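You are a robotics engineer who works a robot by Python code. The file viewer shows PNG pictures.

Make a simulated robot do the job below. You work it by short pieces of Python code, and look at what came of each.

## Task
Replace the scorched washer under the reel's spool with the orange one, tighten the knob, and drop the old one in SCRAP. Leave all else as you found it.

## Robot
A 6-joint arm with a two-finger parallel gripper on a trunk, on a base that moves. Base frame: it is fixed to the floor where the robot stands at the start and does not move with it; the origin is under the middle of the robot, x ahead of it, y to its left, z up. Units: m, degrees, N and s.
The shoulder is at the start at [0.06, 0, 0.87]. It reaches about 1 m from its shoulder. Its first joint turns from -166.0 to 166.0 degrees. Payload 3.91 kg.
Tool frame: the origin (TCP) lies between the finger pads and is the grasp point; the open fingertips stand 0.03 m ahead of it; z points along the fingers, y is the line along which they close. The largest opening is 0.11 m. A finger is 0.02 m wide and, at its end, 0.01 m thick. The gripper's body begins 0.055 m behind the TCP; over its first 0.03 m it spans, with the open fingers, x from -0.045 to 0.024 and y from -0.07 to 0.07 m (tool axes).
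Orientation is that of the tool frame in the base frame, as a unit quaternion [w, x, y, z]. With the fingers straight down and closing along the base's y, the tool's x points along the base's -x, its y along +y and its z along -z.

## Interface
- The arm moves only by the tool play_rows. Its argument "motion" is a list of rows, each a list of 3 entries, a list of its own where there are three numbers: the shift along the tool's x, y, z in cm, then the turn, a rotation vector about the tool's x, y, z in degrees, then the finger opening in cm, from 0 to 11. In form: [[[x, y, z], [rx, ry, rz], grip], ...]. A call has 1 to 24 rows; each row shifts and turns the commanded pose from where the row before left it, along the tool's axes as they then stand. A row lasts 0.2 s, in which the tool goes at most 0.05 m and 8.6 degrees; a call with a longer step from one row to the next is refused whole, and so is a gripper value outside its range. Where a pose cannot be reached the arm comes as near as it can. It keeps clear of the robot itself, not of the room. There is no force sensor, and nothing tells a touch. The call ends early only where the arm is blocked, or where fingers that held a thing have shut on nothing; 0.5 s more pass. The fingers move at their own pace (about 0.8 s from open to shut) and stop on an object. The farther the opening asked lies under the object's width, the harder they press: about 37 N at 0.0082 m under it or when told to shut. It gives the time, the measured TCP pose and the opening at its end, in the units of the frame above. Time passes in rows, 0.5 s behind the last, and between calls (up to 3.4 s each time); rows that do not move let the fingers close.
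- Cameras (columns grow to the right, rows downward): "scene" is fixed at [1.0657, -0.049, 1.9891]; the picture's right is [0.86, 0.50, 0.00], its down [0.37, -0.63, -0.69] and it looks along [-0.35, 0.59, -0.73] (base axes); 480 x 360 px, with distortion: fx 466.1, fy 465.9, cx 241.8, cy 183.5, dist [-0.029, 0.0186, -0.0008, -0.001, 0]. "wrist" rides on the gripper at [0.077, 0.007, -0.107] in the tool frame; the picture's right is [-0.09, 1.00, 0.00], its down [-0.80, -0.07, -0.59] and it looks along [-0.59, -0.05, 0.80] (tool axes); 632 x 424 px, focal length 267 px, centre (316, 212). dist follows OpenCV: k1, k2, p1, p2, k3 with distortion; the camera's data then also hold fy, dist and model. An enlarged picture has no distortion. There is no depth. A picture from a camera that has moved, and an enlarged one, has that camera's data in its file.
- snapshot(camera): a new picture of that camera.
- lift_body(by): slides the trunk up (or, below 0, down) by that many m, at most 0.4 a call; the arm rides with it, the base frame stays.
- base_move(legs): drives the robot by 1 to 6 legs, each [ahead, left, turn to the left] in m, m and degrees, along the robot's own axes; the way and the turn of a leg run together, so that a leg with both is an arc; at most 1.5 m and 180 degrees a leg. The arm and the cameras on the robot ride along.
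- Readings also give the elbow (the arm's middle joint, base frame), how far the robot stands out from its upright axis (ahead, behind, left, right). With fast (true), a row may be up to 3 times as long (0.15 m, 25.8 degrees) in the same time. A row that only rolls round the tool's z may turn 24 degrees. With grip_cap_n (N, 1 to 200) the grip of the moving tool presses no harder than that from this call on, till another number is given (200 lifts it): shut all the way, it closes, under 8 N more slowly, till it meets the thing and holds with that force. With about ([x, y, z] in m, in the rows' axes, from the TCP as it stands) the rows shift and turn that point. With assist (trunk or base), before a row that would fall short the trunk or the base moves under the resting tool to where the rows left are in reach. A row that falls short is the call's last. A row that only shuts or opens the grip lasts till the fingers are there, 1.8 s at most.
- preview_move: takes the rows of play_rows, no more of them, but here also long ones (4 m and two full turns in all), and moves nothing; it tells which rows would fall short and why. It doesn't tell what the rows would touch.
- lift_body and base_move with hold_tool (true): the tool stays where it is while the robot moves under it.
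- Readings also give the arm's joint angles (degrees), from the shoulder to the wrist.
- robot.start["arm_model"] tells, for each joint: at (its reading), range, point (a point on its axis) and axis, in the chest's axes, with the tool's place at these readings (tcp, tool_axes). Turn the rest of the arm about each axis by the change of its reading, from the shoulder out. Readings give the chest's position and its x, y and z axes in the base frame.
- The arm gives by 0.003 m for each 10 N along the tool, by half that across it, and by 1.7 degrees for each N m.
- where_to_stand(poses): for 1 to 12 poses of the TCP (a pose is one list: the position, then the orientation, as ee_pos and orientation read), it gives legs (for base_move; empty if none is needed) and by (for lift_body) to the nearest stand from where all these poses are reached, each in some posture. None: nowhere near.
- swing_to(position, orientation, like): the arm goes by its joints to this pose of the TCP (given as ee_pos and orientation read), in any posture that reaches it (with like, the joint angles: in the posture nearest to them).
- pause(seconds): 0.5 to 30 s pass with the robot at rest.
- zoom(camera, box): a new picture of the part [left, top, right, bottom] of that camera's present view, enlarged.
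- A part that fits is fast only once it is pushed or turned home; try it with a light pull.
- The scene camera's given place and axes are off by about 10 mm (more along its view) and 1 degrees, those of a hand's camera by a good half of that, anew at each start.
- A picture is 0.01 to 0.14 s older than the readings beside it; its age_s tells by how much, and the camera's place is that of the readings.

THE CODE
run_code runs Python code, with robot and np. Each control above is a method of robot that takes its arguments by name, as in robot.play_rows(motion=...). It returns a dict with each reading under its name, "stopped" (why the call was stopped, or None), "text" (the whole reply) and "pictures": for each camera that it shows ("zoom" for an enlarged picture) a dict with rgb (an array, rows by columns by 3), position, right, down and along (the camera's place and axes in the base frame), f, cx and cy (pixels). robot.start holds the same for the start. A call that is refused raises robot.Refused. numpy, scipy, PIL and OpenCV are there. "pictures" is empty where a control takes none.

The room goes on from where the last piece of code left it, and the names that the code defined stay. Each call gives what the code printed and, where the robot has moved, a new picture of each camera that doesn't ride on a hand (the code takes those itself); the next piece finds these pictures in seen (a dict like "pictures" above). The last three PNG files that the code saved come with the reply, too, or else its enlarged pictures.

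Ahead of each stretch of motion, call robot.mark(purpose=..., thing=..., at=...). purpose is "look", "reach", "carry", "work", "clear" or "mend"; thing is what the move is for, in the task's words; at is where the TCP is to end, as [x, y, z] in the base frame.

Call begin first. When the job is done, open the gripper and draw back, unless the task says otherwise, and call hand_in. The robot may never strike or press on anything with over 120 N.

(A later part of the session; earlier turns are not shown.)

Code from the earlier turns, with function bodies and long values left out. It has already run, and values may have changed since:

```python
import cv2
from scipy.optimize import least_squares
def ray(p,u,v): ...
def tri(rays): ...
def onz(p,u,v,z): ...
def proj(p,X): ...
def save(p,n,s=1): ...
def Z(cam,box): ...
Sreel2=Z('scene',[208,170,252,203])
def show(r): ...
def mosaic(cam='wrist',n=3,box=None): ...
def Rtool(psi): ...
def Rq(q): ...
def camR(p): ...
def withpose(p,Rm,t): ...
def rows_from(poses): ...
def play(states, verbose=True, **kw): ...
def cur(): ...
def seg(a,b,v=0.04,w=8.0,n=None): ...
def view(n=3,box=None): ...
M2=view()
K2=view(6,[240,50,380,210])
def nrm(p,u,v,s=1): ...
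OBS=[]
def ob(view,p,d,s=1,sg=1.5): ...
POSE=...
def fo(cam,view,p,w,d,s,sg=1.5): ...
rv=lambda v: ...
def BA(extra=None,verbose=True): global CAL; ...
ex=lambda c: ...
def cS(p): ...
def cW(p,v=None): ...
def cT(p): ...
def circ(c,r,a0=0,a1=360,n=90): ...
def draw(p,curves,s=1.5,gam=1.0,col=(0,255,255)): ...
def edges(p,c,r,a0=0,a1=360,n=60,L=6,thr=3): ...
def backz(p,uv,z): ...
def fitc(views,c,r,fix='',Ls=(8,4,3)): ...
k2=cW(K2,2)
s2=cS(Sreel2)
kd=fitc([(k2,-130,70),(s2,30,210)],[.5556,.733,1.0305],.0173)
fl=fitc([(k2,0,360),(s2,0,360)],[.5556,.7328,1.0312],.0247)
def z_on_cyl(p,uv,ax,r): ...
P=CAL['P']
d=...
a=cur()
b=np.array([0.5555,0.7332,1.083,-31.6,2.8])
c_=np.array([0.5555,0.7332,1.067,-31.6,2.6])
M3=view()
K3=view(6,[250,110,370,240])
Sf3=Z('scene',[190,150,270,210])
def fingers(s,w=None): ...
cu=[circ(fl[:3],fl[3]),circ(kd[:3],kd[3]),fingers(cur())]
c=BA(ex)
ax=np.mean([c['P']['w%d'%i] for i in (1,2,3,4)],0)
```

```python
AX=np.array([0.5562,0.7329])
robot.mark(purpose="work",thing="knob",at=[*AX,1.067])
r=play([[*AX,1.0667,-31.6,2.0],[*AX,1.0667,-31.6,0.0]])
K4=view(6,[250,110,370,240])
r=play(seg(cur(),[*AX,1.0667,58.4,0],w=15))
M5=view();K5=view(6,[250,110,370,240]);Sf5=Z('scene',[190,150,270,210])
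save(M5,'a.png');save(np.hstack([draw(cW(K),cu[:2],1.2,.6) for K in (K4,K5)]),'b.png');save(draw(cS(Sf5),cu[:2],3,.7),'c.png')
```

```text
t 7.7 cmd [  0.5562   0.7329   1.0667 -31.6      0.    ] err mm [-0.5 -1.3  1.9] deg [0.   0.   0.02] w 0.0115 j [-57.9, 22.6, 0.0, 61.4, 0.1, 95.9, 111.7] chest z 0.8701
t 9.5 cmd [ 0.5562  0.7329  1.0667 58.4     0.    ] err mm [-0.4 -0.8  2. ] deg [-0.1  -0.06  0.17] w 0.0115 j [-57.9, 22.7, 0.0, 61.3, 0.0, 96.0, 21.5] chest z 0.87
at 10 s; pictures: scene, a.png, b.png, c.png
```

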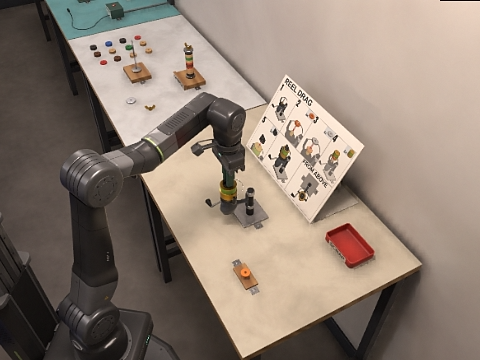

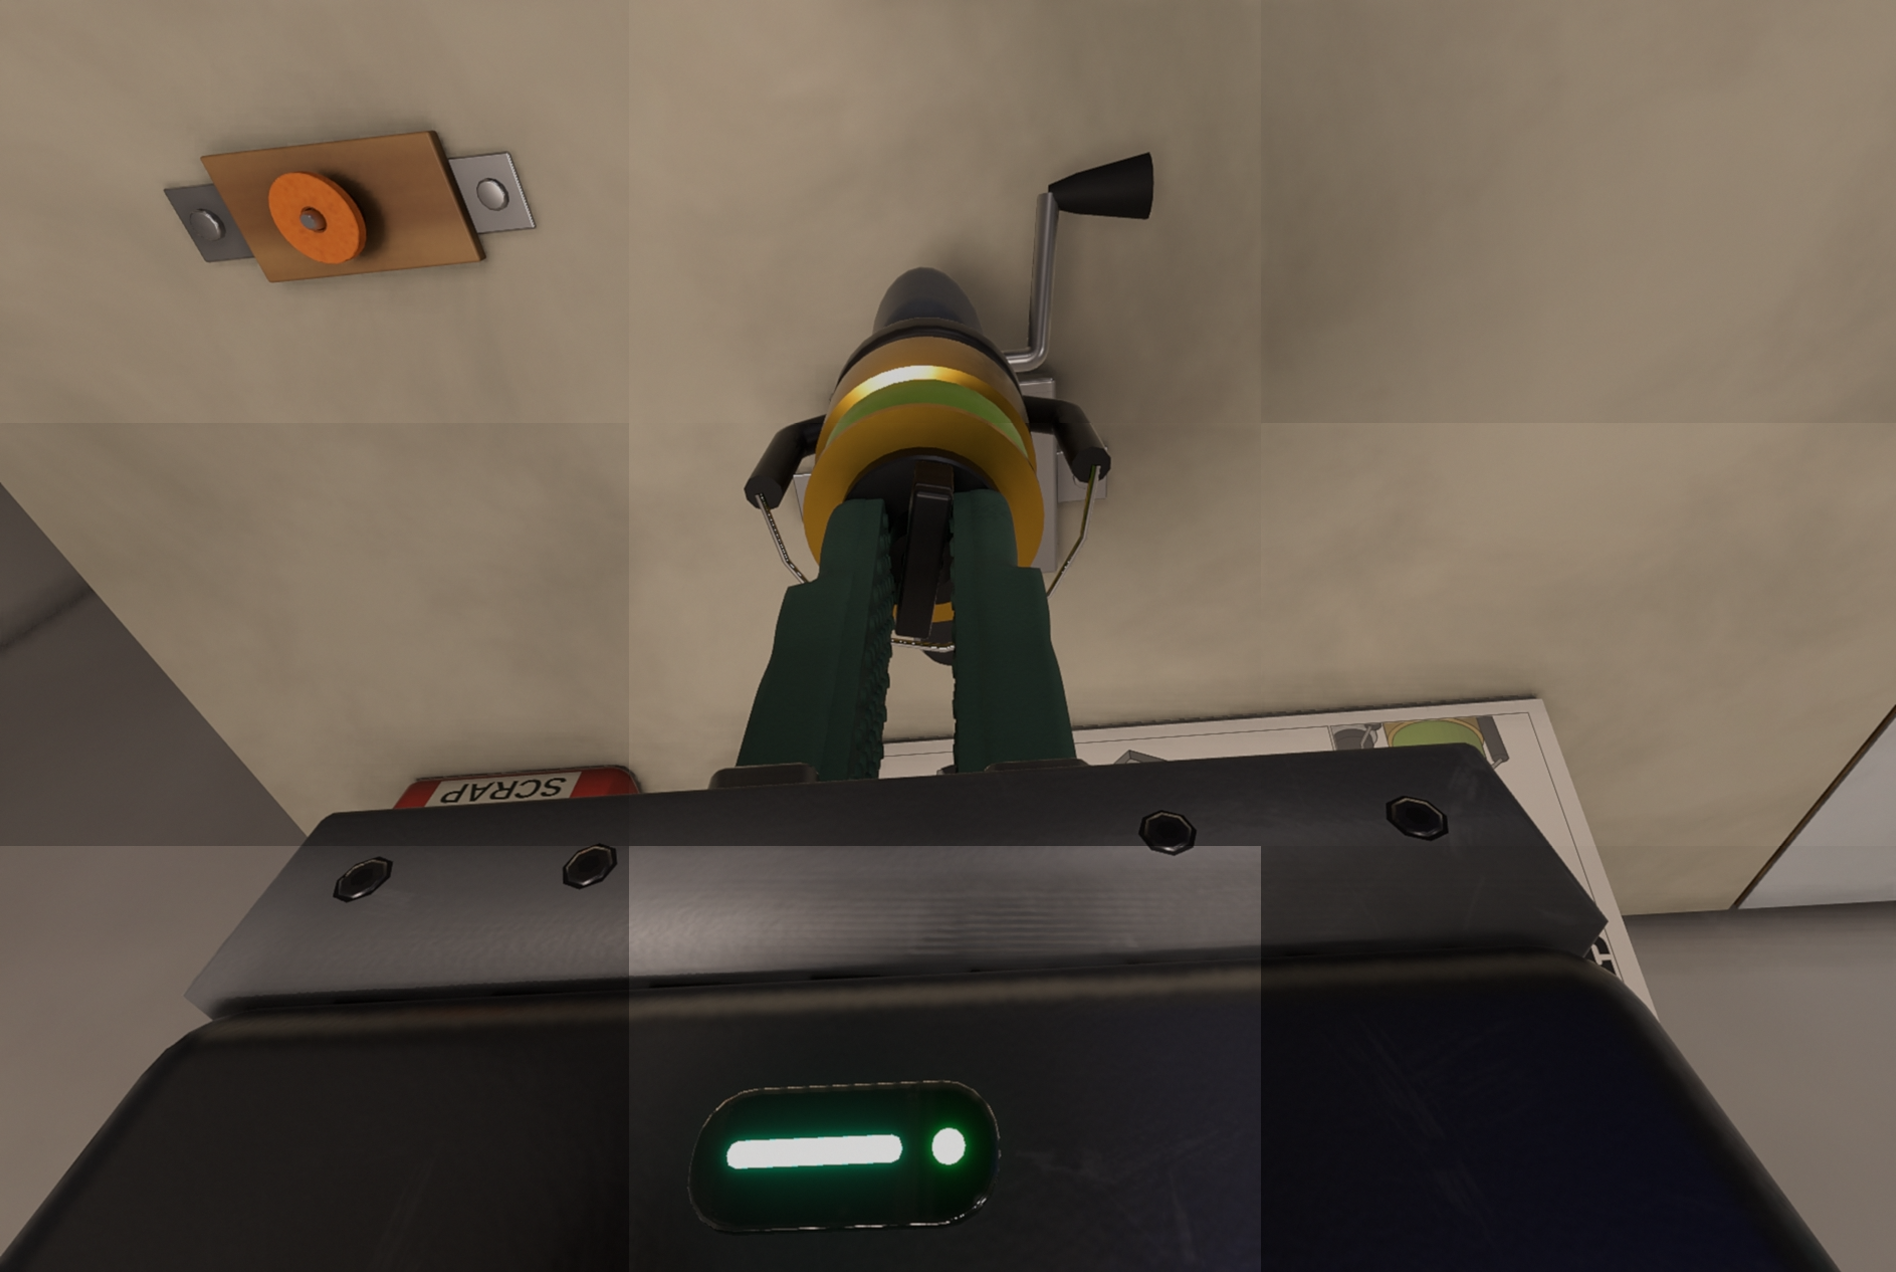

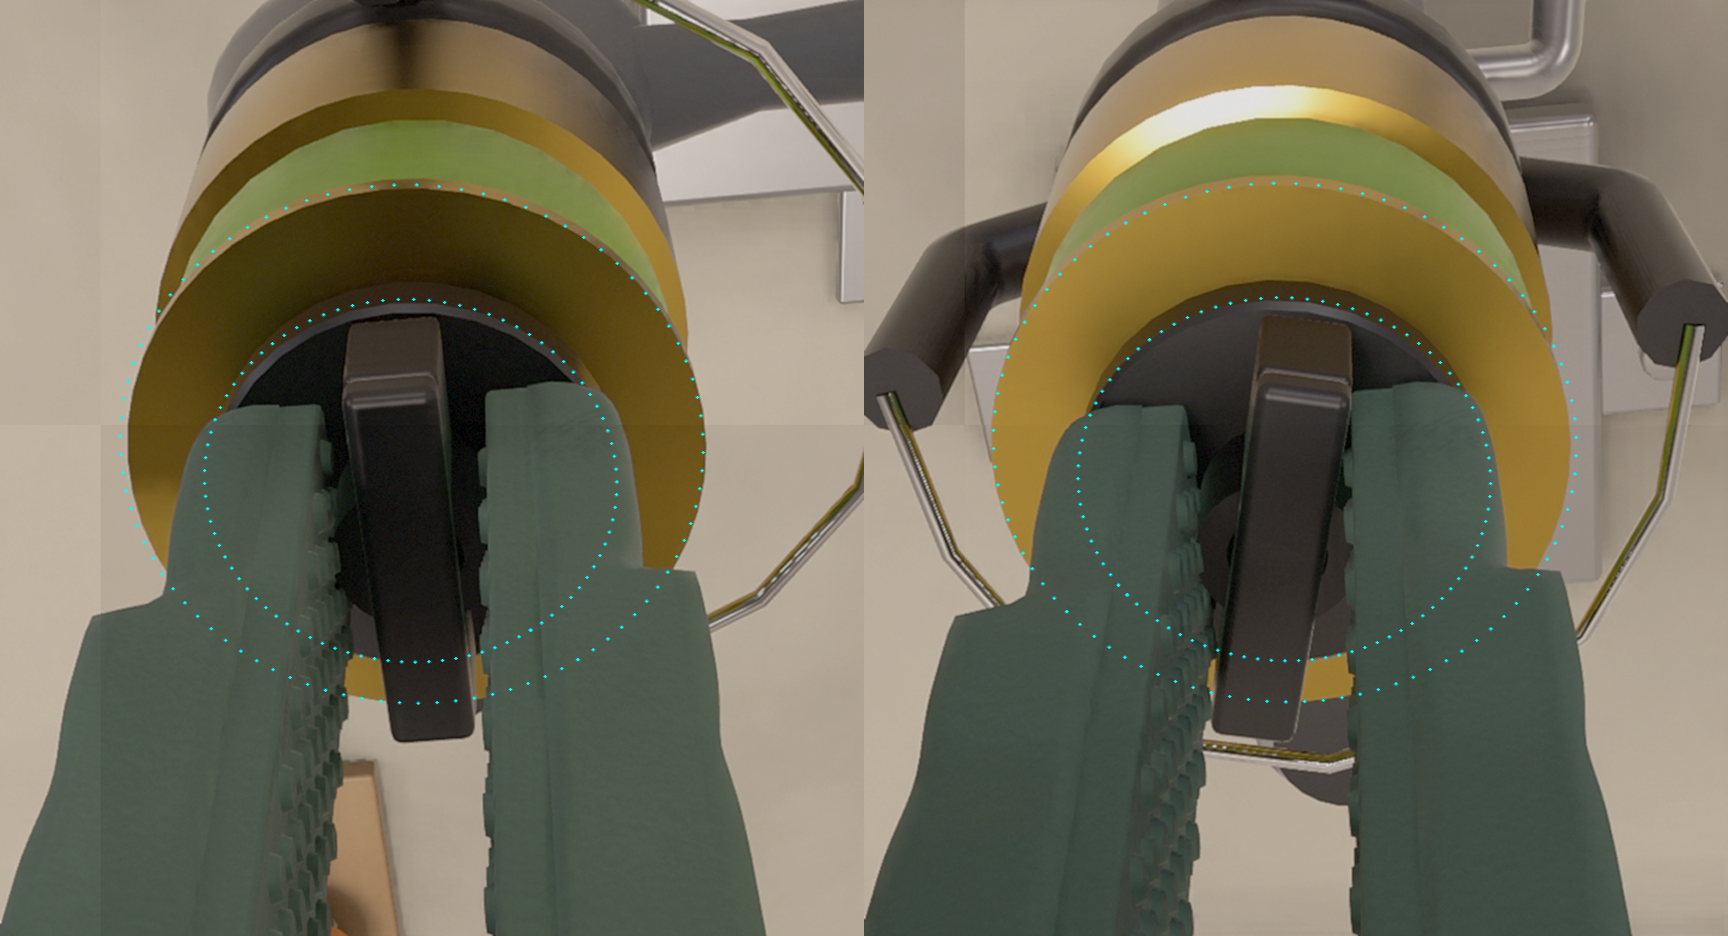

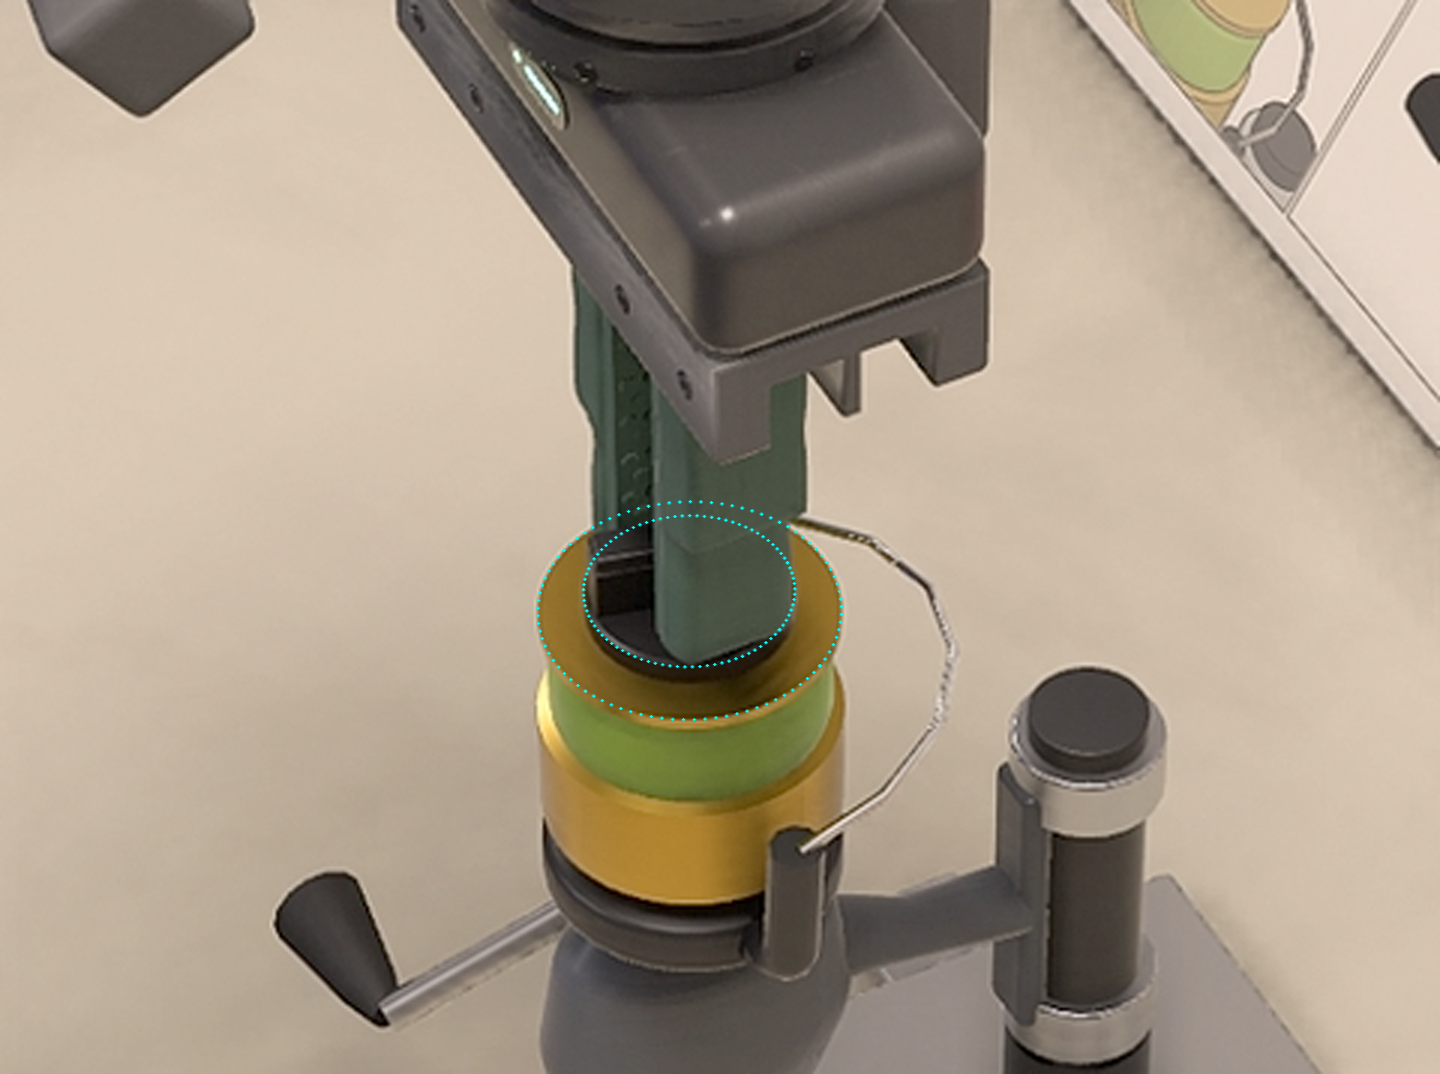

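```python
try: r=play(seg(cur(),[*AX,1.0682,246,0],w=16))
except robot.Refused as e:
    print(e); r=play(seg(cur(),[*AX,1.0682,246,0],w=8.5))
M6=view();K6=view(6,[250,110,370,240]);Sf6=Z('scene',[190,150,270,210])
save(M6,'a.png');save(np.hstack([draw(cW(K),cu[:2],1.2,.6) for K in (K5,K6)]),'b.png');save(draw(cS(Sf6),cu[:2],3,.7),'c.png')
```

```text
t 12.5 cmd [  0.5562   0.7329   1.0682 246.       0.    ] err mm [-0.9 -0.8  0.8] deg [-0.06  0.1   0.01] w 0.0115 j [-57.9, 22.6, 0.0, 61.4, 0.1, 96.1, -165.9] chest z 0.8701
at 12 s; pictures: scene, a.png, b.png, c.png
```

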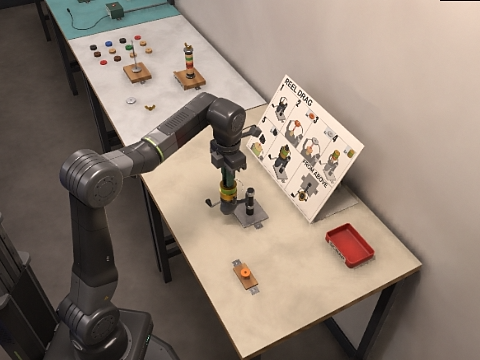

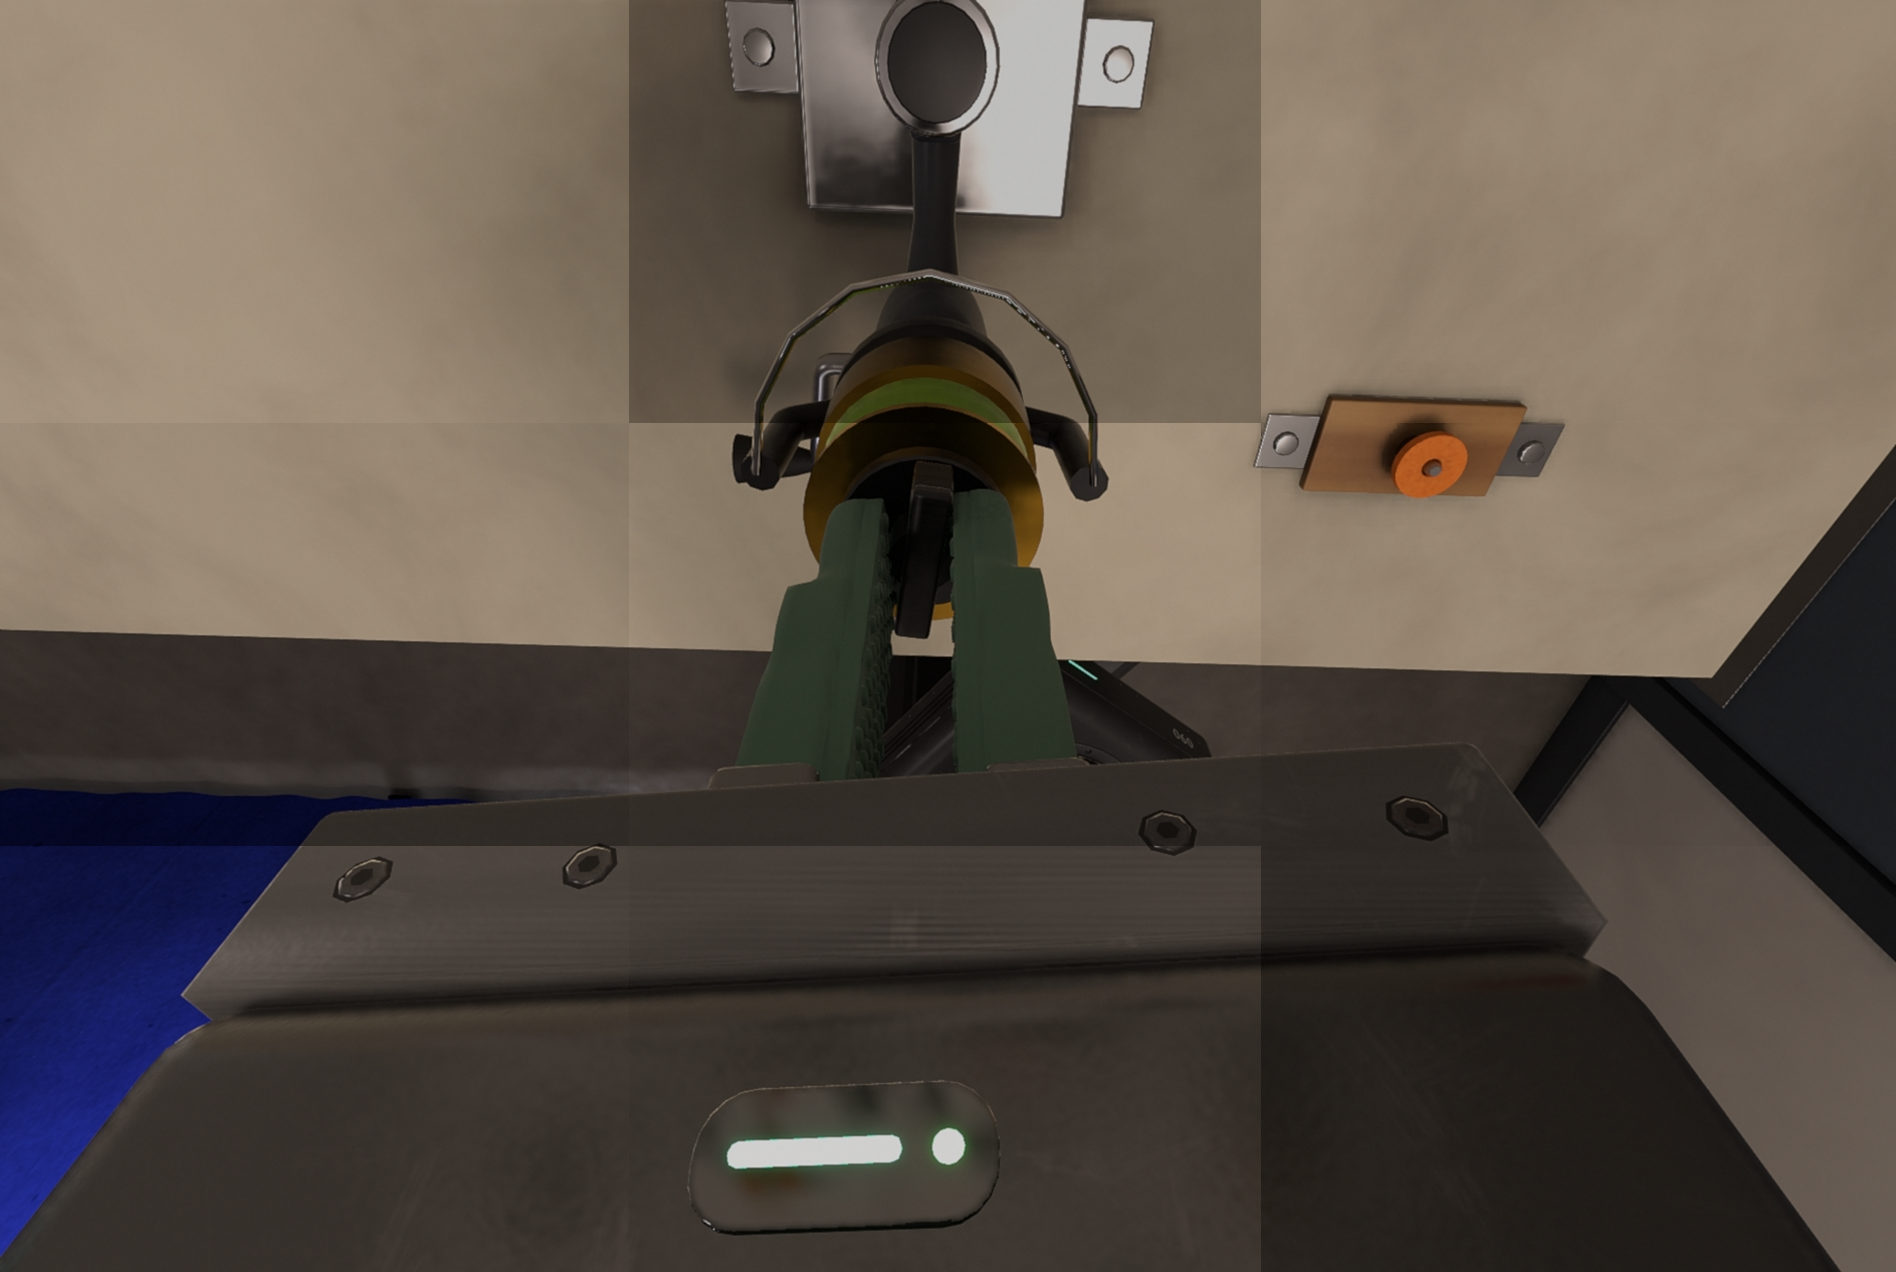

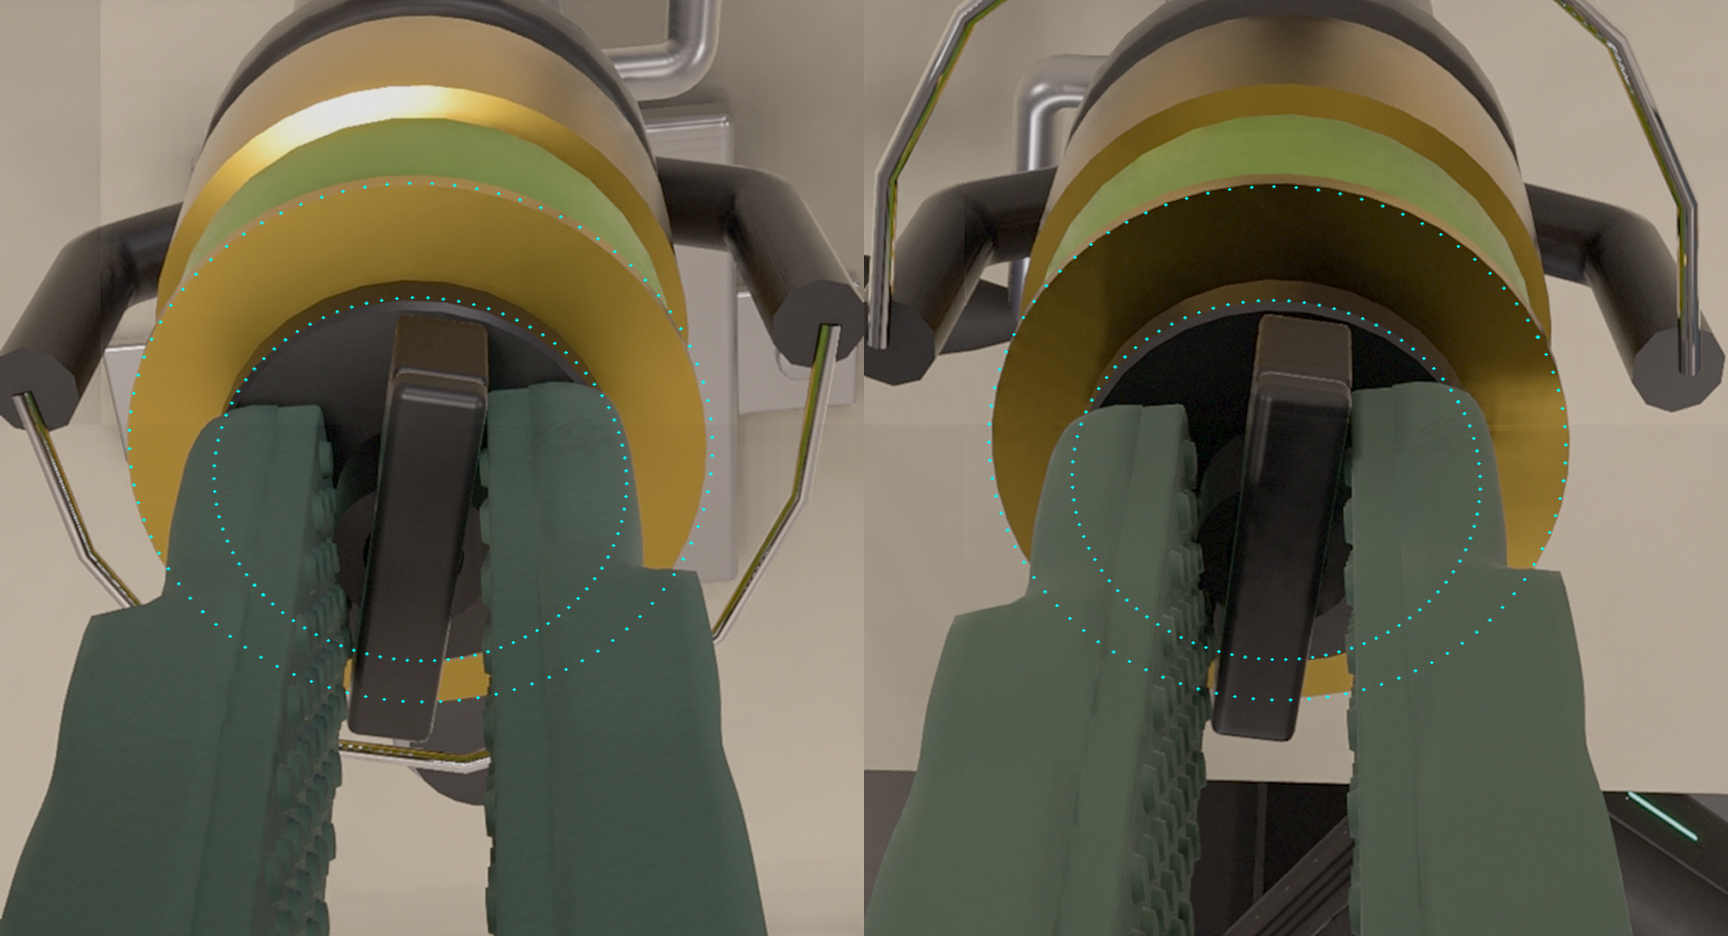

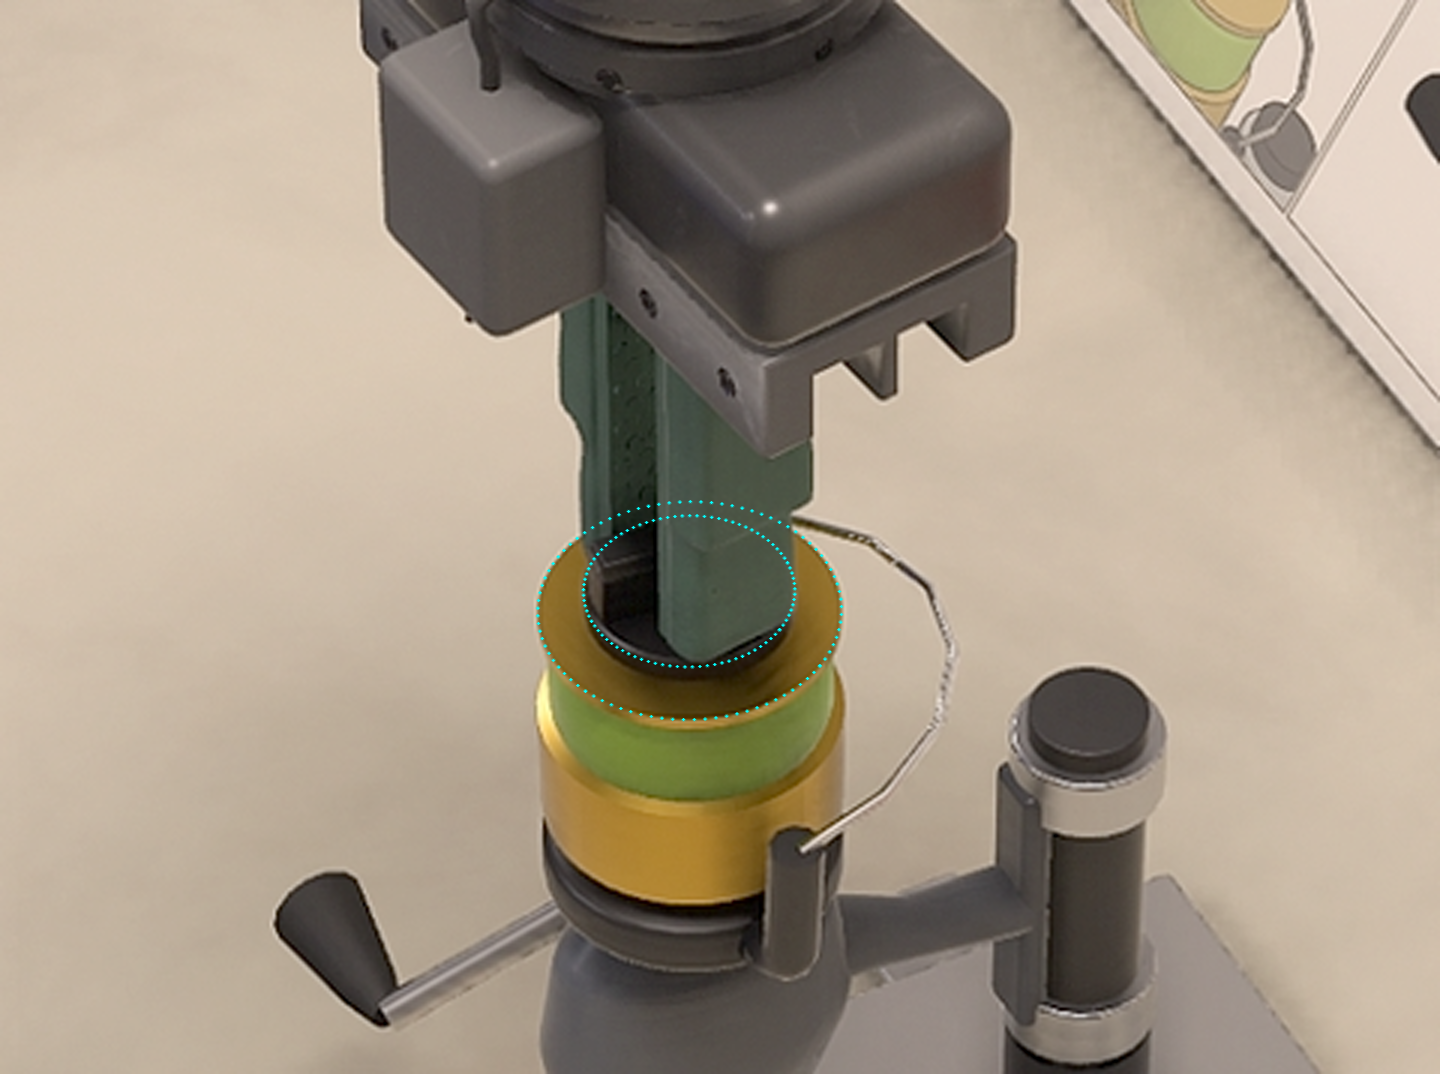

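```python
POSE[5]=(M5['cmd'][:3],58.4,.7e-3,.12);POSE[6]=(M6['cmd'][:3],246,.7e-3,.12)
ob(5,M5,dict(sA=(491,194),sB=(204,224),peg=(309,219),tA1=(510,152),tA2=(536,228),tB1=(164,189),tB2=(206,262),b8=(760,494),b7=(788,561),b0=(1097,465),b1=(1083,538)),sg=1)
ob(6,M6,dict(sA=(1286,443),sB=(1533,453),peg=(1434,469),tA1=(1254,466),tA2=(1269,414),tB1=(1539,477),tB2=(1564,424),sC=(1119,63),sD=(758,46),post=(937,62),p1=(1062,217),p4=(808,208),c1=(1712,677),b0=(756,475),b1=(759,403),b2=(792,335),b3=(853,289),b4=(931,274),b5=(1008,295),b6=(1066,347),b7=(1093,416),b8=(1094,486)),sg=1)
ex=lambda c:np.array([(c['P'][a][2]-c['P'][b][2])/.0002 for a,b in [('sA','sB'),('sA','sC'),('sD','sC'),('c1','c2'),('p1','p2'),('p1','p3'),('p1','p4'),('tA1','tA2'),('tA1','tB1'),('tA1','tB2')]])
OBS[:]=[o for o in OBS if not(o[0]=='cx' and o[1]==1)]
c=BA(ex)
ax=np.mean([c['P']['w%d'%i] for i in (1,2,3,4)],0);print(ax,(c['P']['b0']+c['P']['b8'])/2,[c['T'][v][1] for v in (3,5,6)])
fl=fitc([(cW(K2,2),-130,70),(cS(Sreel2),30,210),(cW(K5,5),140,170),(cW(K5,5),310,330),(cW(K6,6),-20,0),(cW(K6,6),130,160)],fl[:3],fl[3])
kd=fitc([(cW(K2,2),-130,70),(cS(Sreel2),30,210)],kd[:3],kd[3])
def vedge(S,cols,r0,r1):
    g=S['rgb'][r0:r1,cols[0]:cols[1],0].astype(float).mean(1);d=np.clip(np.diff(g),0,None)**2;return r0+1+(d*np.arange(len(d))).sum()/d.sum()
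mmpx=1e-3/abs(np.diff(proj(cS(Sf3),[[.565,.718,1.031],[.565,.718,1.032]])[:,1])[0])*1e3
print(mmpx,[vedge(S,(225,236),222,232) for S in (Sf3,Sf5,Sf6)])
```

```text
cost 49.350263509290734 353 150
wrist [-0.251  -0.0933 -0.0346] [ 1.5052  4.068  -1.535 ] sd [0.0705 0.0979 0.0788] [0.3328 0.2514 1.0445]
scene [ 0.9493 -0.0655  0.3046] [ -4.4641 -16.1079  12.1193] fing [0.0096 0.0007 0.0301]
0 [-0.1119  0.0349 -0.0528] [-0.1194  0.4061 -0.9635]
1 [-0.045  -0.0712 -0.0582] [ 0.385   0.3673 -0.5927]
2 [-0.0639 -0.1117  0.05  ] [ 0.4362 -0.2523  1.3701]
3 [0.1109 0.104  0.0383] [-0.3671  0.124   0.0022]
5 [0.0161 0.0234 0.1096] [-0.0536 -0.0148  0.4762]
6 [-0.0323 -0.0017 -0.0985] [-0.3581 -0.2778 -0.901 ]
sA [0.6571 0.6129 0.8608] [0.6 0.6 1.6]
sB [0.7466 0.5585 0.8608] [0.9 0.8 1.6]
peg [0.7018 0.5855 0.8813] [0.7 0.7 1.6]
tA1 [0.6429 0.6081 0.8579] [0.6 0.6 1.6]
tA2 [0.655  0.6279 0.8579] [0.6 0.6 1.6]
tB1 [0.7487 0.5436 0.8579] [0.9 0.8 1.6]
tB2 [0.7609 0.5637 0.8579] [0.9 0.8 1.6]
sC [0.6441 0.7678 0.8608] [0.6 0.5 1.6]
post [0.5949 0.7975 0.9694] [0.4 0.4 1.3]
p1 [0.6099 0.7372 0.8654] [0.5 0.5 1.7]
p2 [0.6555 0.8122 0.8654] [0.7 0.6 1.7]
p3 [0.5804 0.8573 0.8654] [0.5 0.7 1.7]
card [0.7811 0.8589 0.859 ] [1.5 0.9 2.3]
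c1 [0.8174 0.3746 0.8561] [1.3 1.8 2. ]
c2 [1.1304 0.8905 0.8561] [2.9 1.4 2. ]
dscr [0.7007 0.9566 0.9389] [0.9 1.  1.6]
w1 [0.5404 0.7386 1.0486] [0.4 0.4 1.3]
w2 [0.5441 0.7444 1.0487] [0.4 0.4 1.3]
w3 [0.5677 0.7218 1.0487] [0.5 0.4 1.2]
w4 [0.5714 0.7276 1.0486] [0.5 0.4 1.3]
b8 [0.5883 0.7131 1.0106] [0.4 0.4 1.2]
b7 [0.5946 0.7292 1.0125] [0.4 0.4 1.2]
b6 [0.5953 0.7457 1.0145] [0.4 0.4 1.3]
b5 [0.5898 0.7602 1.0157] [0.4 0.4 1.2]
b4 [0.579  0.7705 1.0161] [0.4 0.4 1.2]
b3 [0.5647 0.7753 1.0153] [0.4 0.4 1.2]
ci [0.7753 0.8654 0.8662] [1.5 0.9 2.4]
sD [0.546  0.8271 0.8608] [0.5 0.6 1.6]
cx [0.6429 0.9407 0.8722] [2.4 2.7 5.5]
p4 [0.5346 0.7822 0.8654] [0.5 0.5 1.7]
b0 [0.5234 0.7524 1.0106] [0.4 0.4 1.2]
b1 [0.5347 0.7657 1.0122] [0.4 0.4 1.2]
b2 [0.5491 0.7736 1.0131] [0.4 0.4 1.3]
big ('b2', 2) [ 0.1387 -2.3931]
[0.5559 0.7331 1.0486] [0.5558 0.7327 1.0106] [array([0.5551, 0.7333, 1.067 ]), array([0.5561, 0.7329, 1.0672]), array([0.5558, 0.7326, 1.0673])]
circle mm [ 556.04  732.85 1031.3    24.47] n [60, 56, 60, 60, 60, 60] mad 0.072
circle mm [ 555.92  732.89 1035.51   17.04] n [53, 54] mad 0.065
0.6971984391942798 [np.float64(227.94085425703702), np.float64(227.804149280733), np.float64(227.1644262441022)]
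at 12 s; pictures: none, as the robot has not moved
```

```python
AX=np.array([0.5561,0.7329])
def grip(g): s=cur();s[4]=g;return s
def stroke(z0,psi0,z1,psi1,w=16):
    a=grip(4.2);b=np.array([*AX,z0,psi0,4.2]);c_=b.copy();c_[4]=0
    play([a]+seg(a,b,w=22)+[c_])
    return play(seg(c_,[*AX,z1,psi1,0],w=w))
robot.mark(purpose="work",thing="knob",at=[*AX,1.069])
r=stroke(1.0672,51,1.0692,246)
K7=view(6,[250,110,370,240]);Sf7=Z('scene',[190,150,270,210])
print([vedge(S,(225,236),220,232) for S in (Sf3,Sf5,Sf6,Sf7)])
cu=[circ(fl[:3],fl[3]),circ(kd[:3],kd[3])]
save(np.hstack([draw(cW(K),cu,1.2,.6) for K in (K6,K7)]),'b.png');save(draw(cS(Sf7),cu,2,.7),'c.png')
```

```text
t 16.5 cmd [ 0.5561  0.7329  1.0672 51.      0.    ] err mm [-0.8 -0.8  0. ] deg [ 0.15 -0.05  0.08] w 0.0318 j [-57.9, 22.6, 0.0, 61.6, 0.0, 95.6, 29.2] chest z 0.8701
t 19.7 cmd [  0.5561   0.7329   1.0692 246.       0.    ] err mm [ 0.4 -0.2  2.3] deg [ 0.12 -0.19  0.17] w 0.0114 j [-58.0, 22.6, 0.0, 61.0, -0.1, 96.1, -166.0] chest z 0.8701
[np.float64(227.04100585601103), np.float64(227.804149280733), np.float64(227.09883542078663), np.float64(226.74280389314558)]
at 20 s; pictures: scene, b.png, c.png
```

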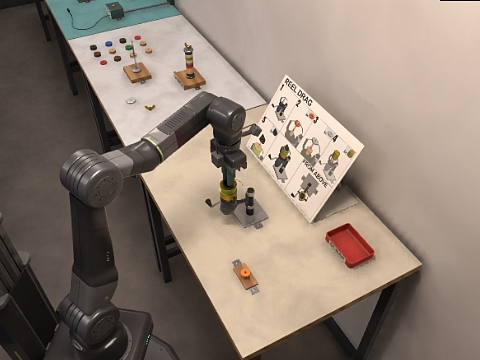

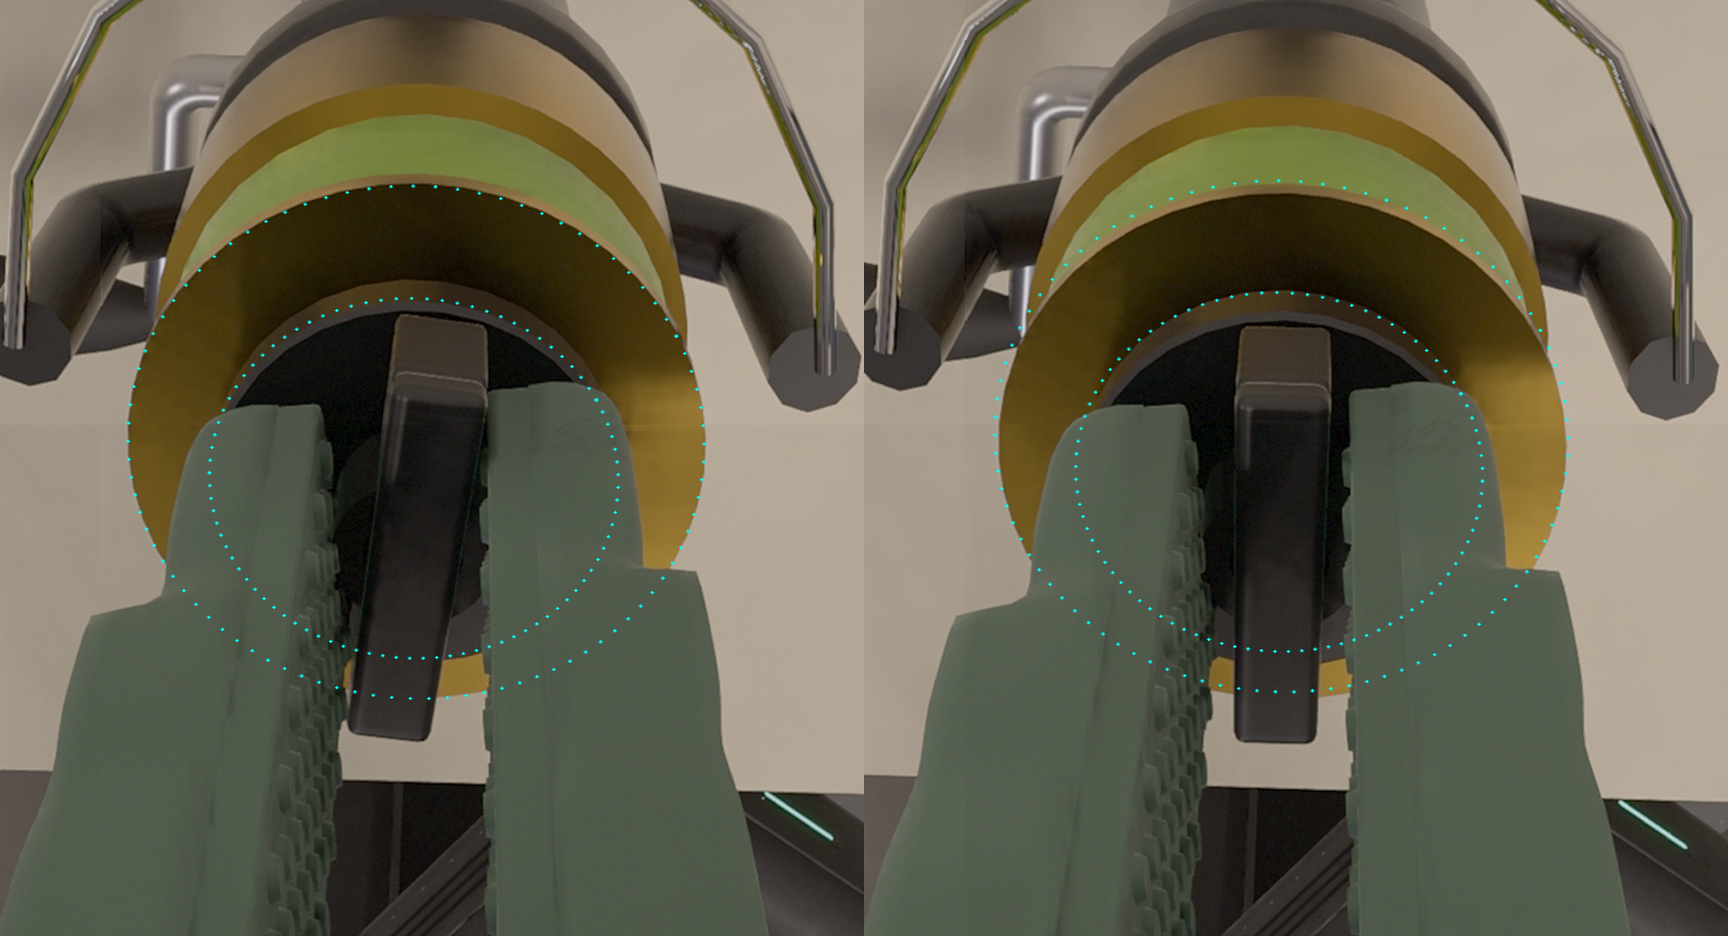

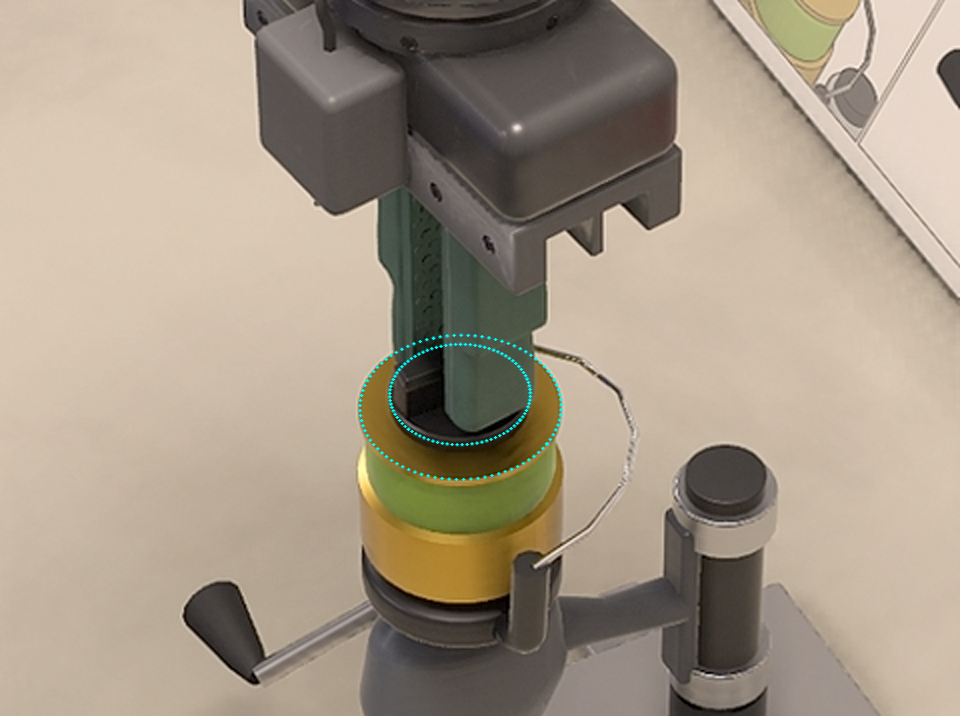

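```python
def crop(p,box,s=1,gam=1):
    im=(255*(p['rgb'][box[1]:box[3],box[0]:box[2]]/255.)**gam).astype(np.uint8);return cv2.resize(im,None,fx=s,fy=s,interpolation=cv2.INTER_CUBIC)
save(np.hstack([crop(S,[175,160,285,250],5,.55) for S in (Sf5,Sf6,Sf7)]),'a.png')
for S in (Sf5,Sf6,Sf7): print(S['rgb'][212:232,228:233,0].mean(1).round())
M7=view()
# pose of a view from template matches against a fitted view of about the same yaw
def locate(M,ref,v,names,h=22,sr=25):
    pr=cW(ref,v);pn=cW(M);X=[];U=[]
    g=lambda p:cv2.cvtColor(p['rgb'],cv2.COLOR_RGB2GRAY).astype(np.float32)
    G0,G1=g(ref),g(M)
    for k in names:
        P=CAL['P'][k];sq=P+np.array([[1,1,0],[1,-1,0],[-1,-1,0],[-1,1,0]])*.005
        H=cv2.getPerspectiveTransform((proj(pr,sq)-.5).astype(np.float32),(proj(pn,sq)-.5).astype(np.float32))
        u=proj(pn,P);ui=u.round().astype(int)
        if ui.min()<h+sr or ui[0]>G1.shape[1]-h-sr or ui[1]>G1.shape[0]-h-sr: continue
        T=cv2.warpPerspective(G0,H,G1.shape[::-1])[ui[1]-h:ui[1]+h,ui[0]-h:ui[0]+h]
        m=cv2.matchTemplate(G1[ui[1]-h-sr:ui[1]+h+sr,ui[0]-h-sr:ui[0]+h+sr],T,cv2.TM_CCOEFF_NORMED)
        j,i=np.unravel_index(m.argmax(),m.shape)
        if m.max()<.75 or min(i,j)==0 or max(i,j)==2*sr: continue
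        sub=lambda a,b,c:.5*(a-c)/(a-2*b+c)
        X.append(P);U.append(u+[i-sr+sub(*m[j,i-1:i+2]),j-sr+sub(*m[j-1:j+2,i])])
    s0=M['cmd']
    def cam(d): Rt=rv(d[:3])@Rtool(s0[3]);return withpose(M,Rt@CAL['Rc'],s0[:3]+d[3:]+Rt@CAL['tc'])
    s=least_squares(lambda d:np.r_[(proj(cam(d),X)-U).ravel()/.4,d[:3]/np.radians(.3),d[3:]/.003],np.zeros(6),x_scale=1e-3,loss='soft_l1')
    print('located n',len(X),'rms',np.sqrt(np.mean(s.fun[:-6]**2))*.4,'rot',np.degrees(s.x[:3]),'d mm',s.x[3:]*1e3,'tcp',s0[:3]+s.x[3:])
    return cam(s.x)
m7=locate(M7,M6,6,['sA','sB','peg','tA1','tA2','sC','sD','post','p1','p4','c1','b0','b2','b3','b4','b5','b6','b8'])
```

```text
[42. 42. 42. 40. 39. 37. 37. 37. 34. 20. 14. 16. 16. 15. 15. 21. 38. 40. 40. 40.]
[42. 39. 42. 41. 40. 40. 41. 39. 24. 12. 17. 17. 16. 15. 18. 30. 35. 36. 38. 39.]
[39. 29. 19.  7.  7.  6. 12. 31. 26. 15. 18. 18. 17. 16. 24. 30. 33. 35. 38. 40.]
located n 18 rms 0.6086665682617558 rot [ 0.1821 -0.2653  0.2521] d mm [0.3639 1.1105 0.4596] tcp [0.5565 0.734  1.0697]
at 20 s; pictures: a.png
```

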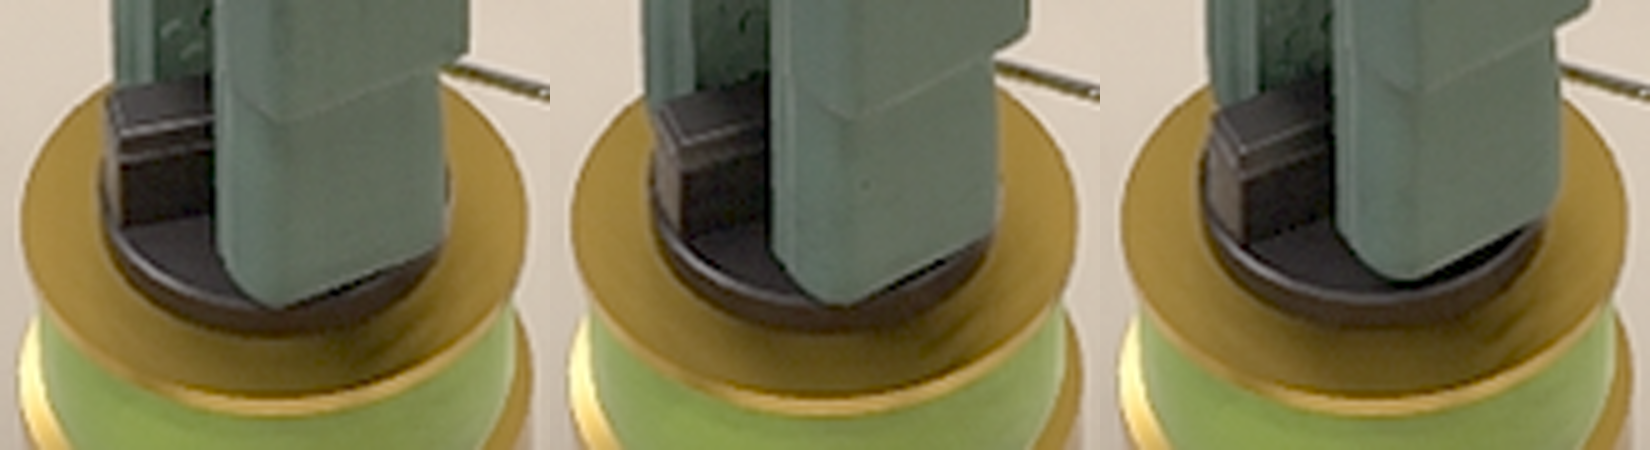

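```python
def waitw(r,lo,hi):
    for i in range(3):
        if lo<=r['width']<=hi: return r
        r=play([cur()])
    assert lo<=r['width']<=hi,r['width']
    return r
def regrip(z0,psi0):
    a=grip(4.2);b=np.array([*AX,z0,psi0,4.2]);c_=b.copy();c_[4]=0
    return waitw(play([a,a]+seg(a,b,w=22)+[c_,c_]),.009,.014)
robot.mark(purpose="work",thing="knob",at=[*AX,1.070])
r=regrip(1.0675,55);Sf8a=Z('scene',[190,150,270,210])
r=play(seg(cur(),[*AX,1.0702,246,0],w=16))
K8=view(6,[250,110,370,240]);Sf8=Z('scene',[190,150,270,210]);M8=view()
N6=['sA','sB','peg','tA1','tA2','sC','sD','post','p1','p4','c1','b0','b2','b3','b4','b5','b6','b8']
m8=locate(M8,M6,6,N6)
save(np.hstack([crop(S,[175,160,285,250],5,.55) for S in (Sf7,Sf8a,Sf8)]),'a.png')
for S in (Sf7,Sf8a,Sf8): print(S['rgb'][212:232,228:233,0].mean(1).round())
save(np.hstack([draw(cW(K),cu,1.2,.6) for K in (K7,K8)]),'b.png')
```

```text
t 23.8 cmd [ 0.5561  0.7329  1.0675 55.      0.    ] err mm [-0.2  0.6  0.5] deg [-0.16  0.3   0.03] w 0.0319 j [-57.7, 22.8, 0.0, 61.2, 0.3, 96.2, 25.0] chest z 0.8701
t 24.1 cmd [ 0.5561  0.7329  1.0675 55.      0.    ] err mm [-0.2  0.6  0.5] deg [-0.16  0.3   0.03] w 0.0319 j [-57.7, 22.8, 0.0, 61.2, 0.4, 96.2, 25.0] chest z 0.8701
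t 24.4 cmd [ 0.5561  0.7329  1.0675 55.      0.    ] err mm [-0.2  0.6  0.5] deg [-0.16  0.3   0.03] w 0.0319 j [-57.7, 22.8, 0.0, 61.2, 0.4, 96.2, 25.0] chest z 0.8701
t 24.7 cmd [ 0.5561  0.7329  1.0675 55.      0.    ] err mm [-0.2  0.6  0.5] deg [-0.16  0.3   0.03] w 0.0319 j [-57.7, 22.8, 0.0, 61.2, 0.4, 96.2, 25.0] chest z 0.8701
Traceback (most recent call last):
  File "code21", line 11, in <module>
    r=regrip(1.0675,55);Sf8a=Z('scene',[190,150,270,210])
  File "code21", line 9, in regrip
    return waitw(play([a,a]+seg(a,b,w=22)+[c_,c_]),.009,.014)
  File "code21", line 5, in waitw
    assert lo<=r['width']<=hi,r['width']
           ^^^^^^^^^^^^^^^^^^
AssertionError: 0.0319
at 25 s; pictures: scene
```

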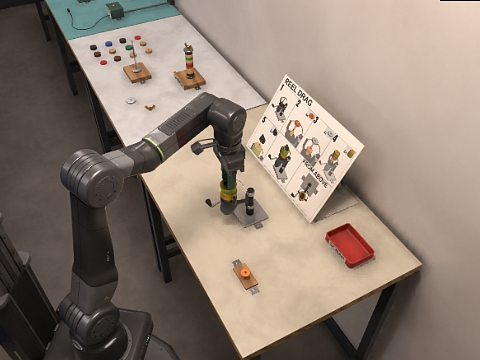

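```python
Sf8a=Z('scene',[190,150,270,210]);K8a=view(6,[250,110,370,240]);M8a=view()
N5=['sA','sB','peg','tA1','tA2','tB1','tB2','b0','b8']
m=locate(M8a,M5,5,N5)
save(np.hstack([crop(S,[165,160,295,260],5,.55) for S in (Sf7,Sf8a)]),'a.png');save(draw(cW(K8a),cu,1.4,.6),'b.png')
```

```text
located n 9 rms 0.08702368896914842 rot [-0.0653  0.3637 -0.0083] d mm [ 0.0988 -0.0576 -0.7506] tcp [0.5562 0.7328 1.0667]
at 25 s; pictures: a.png, b.png
```

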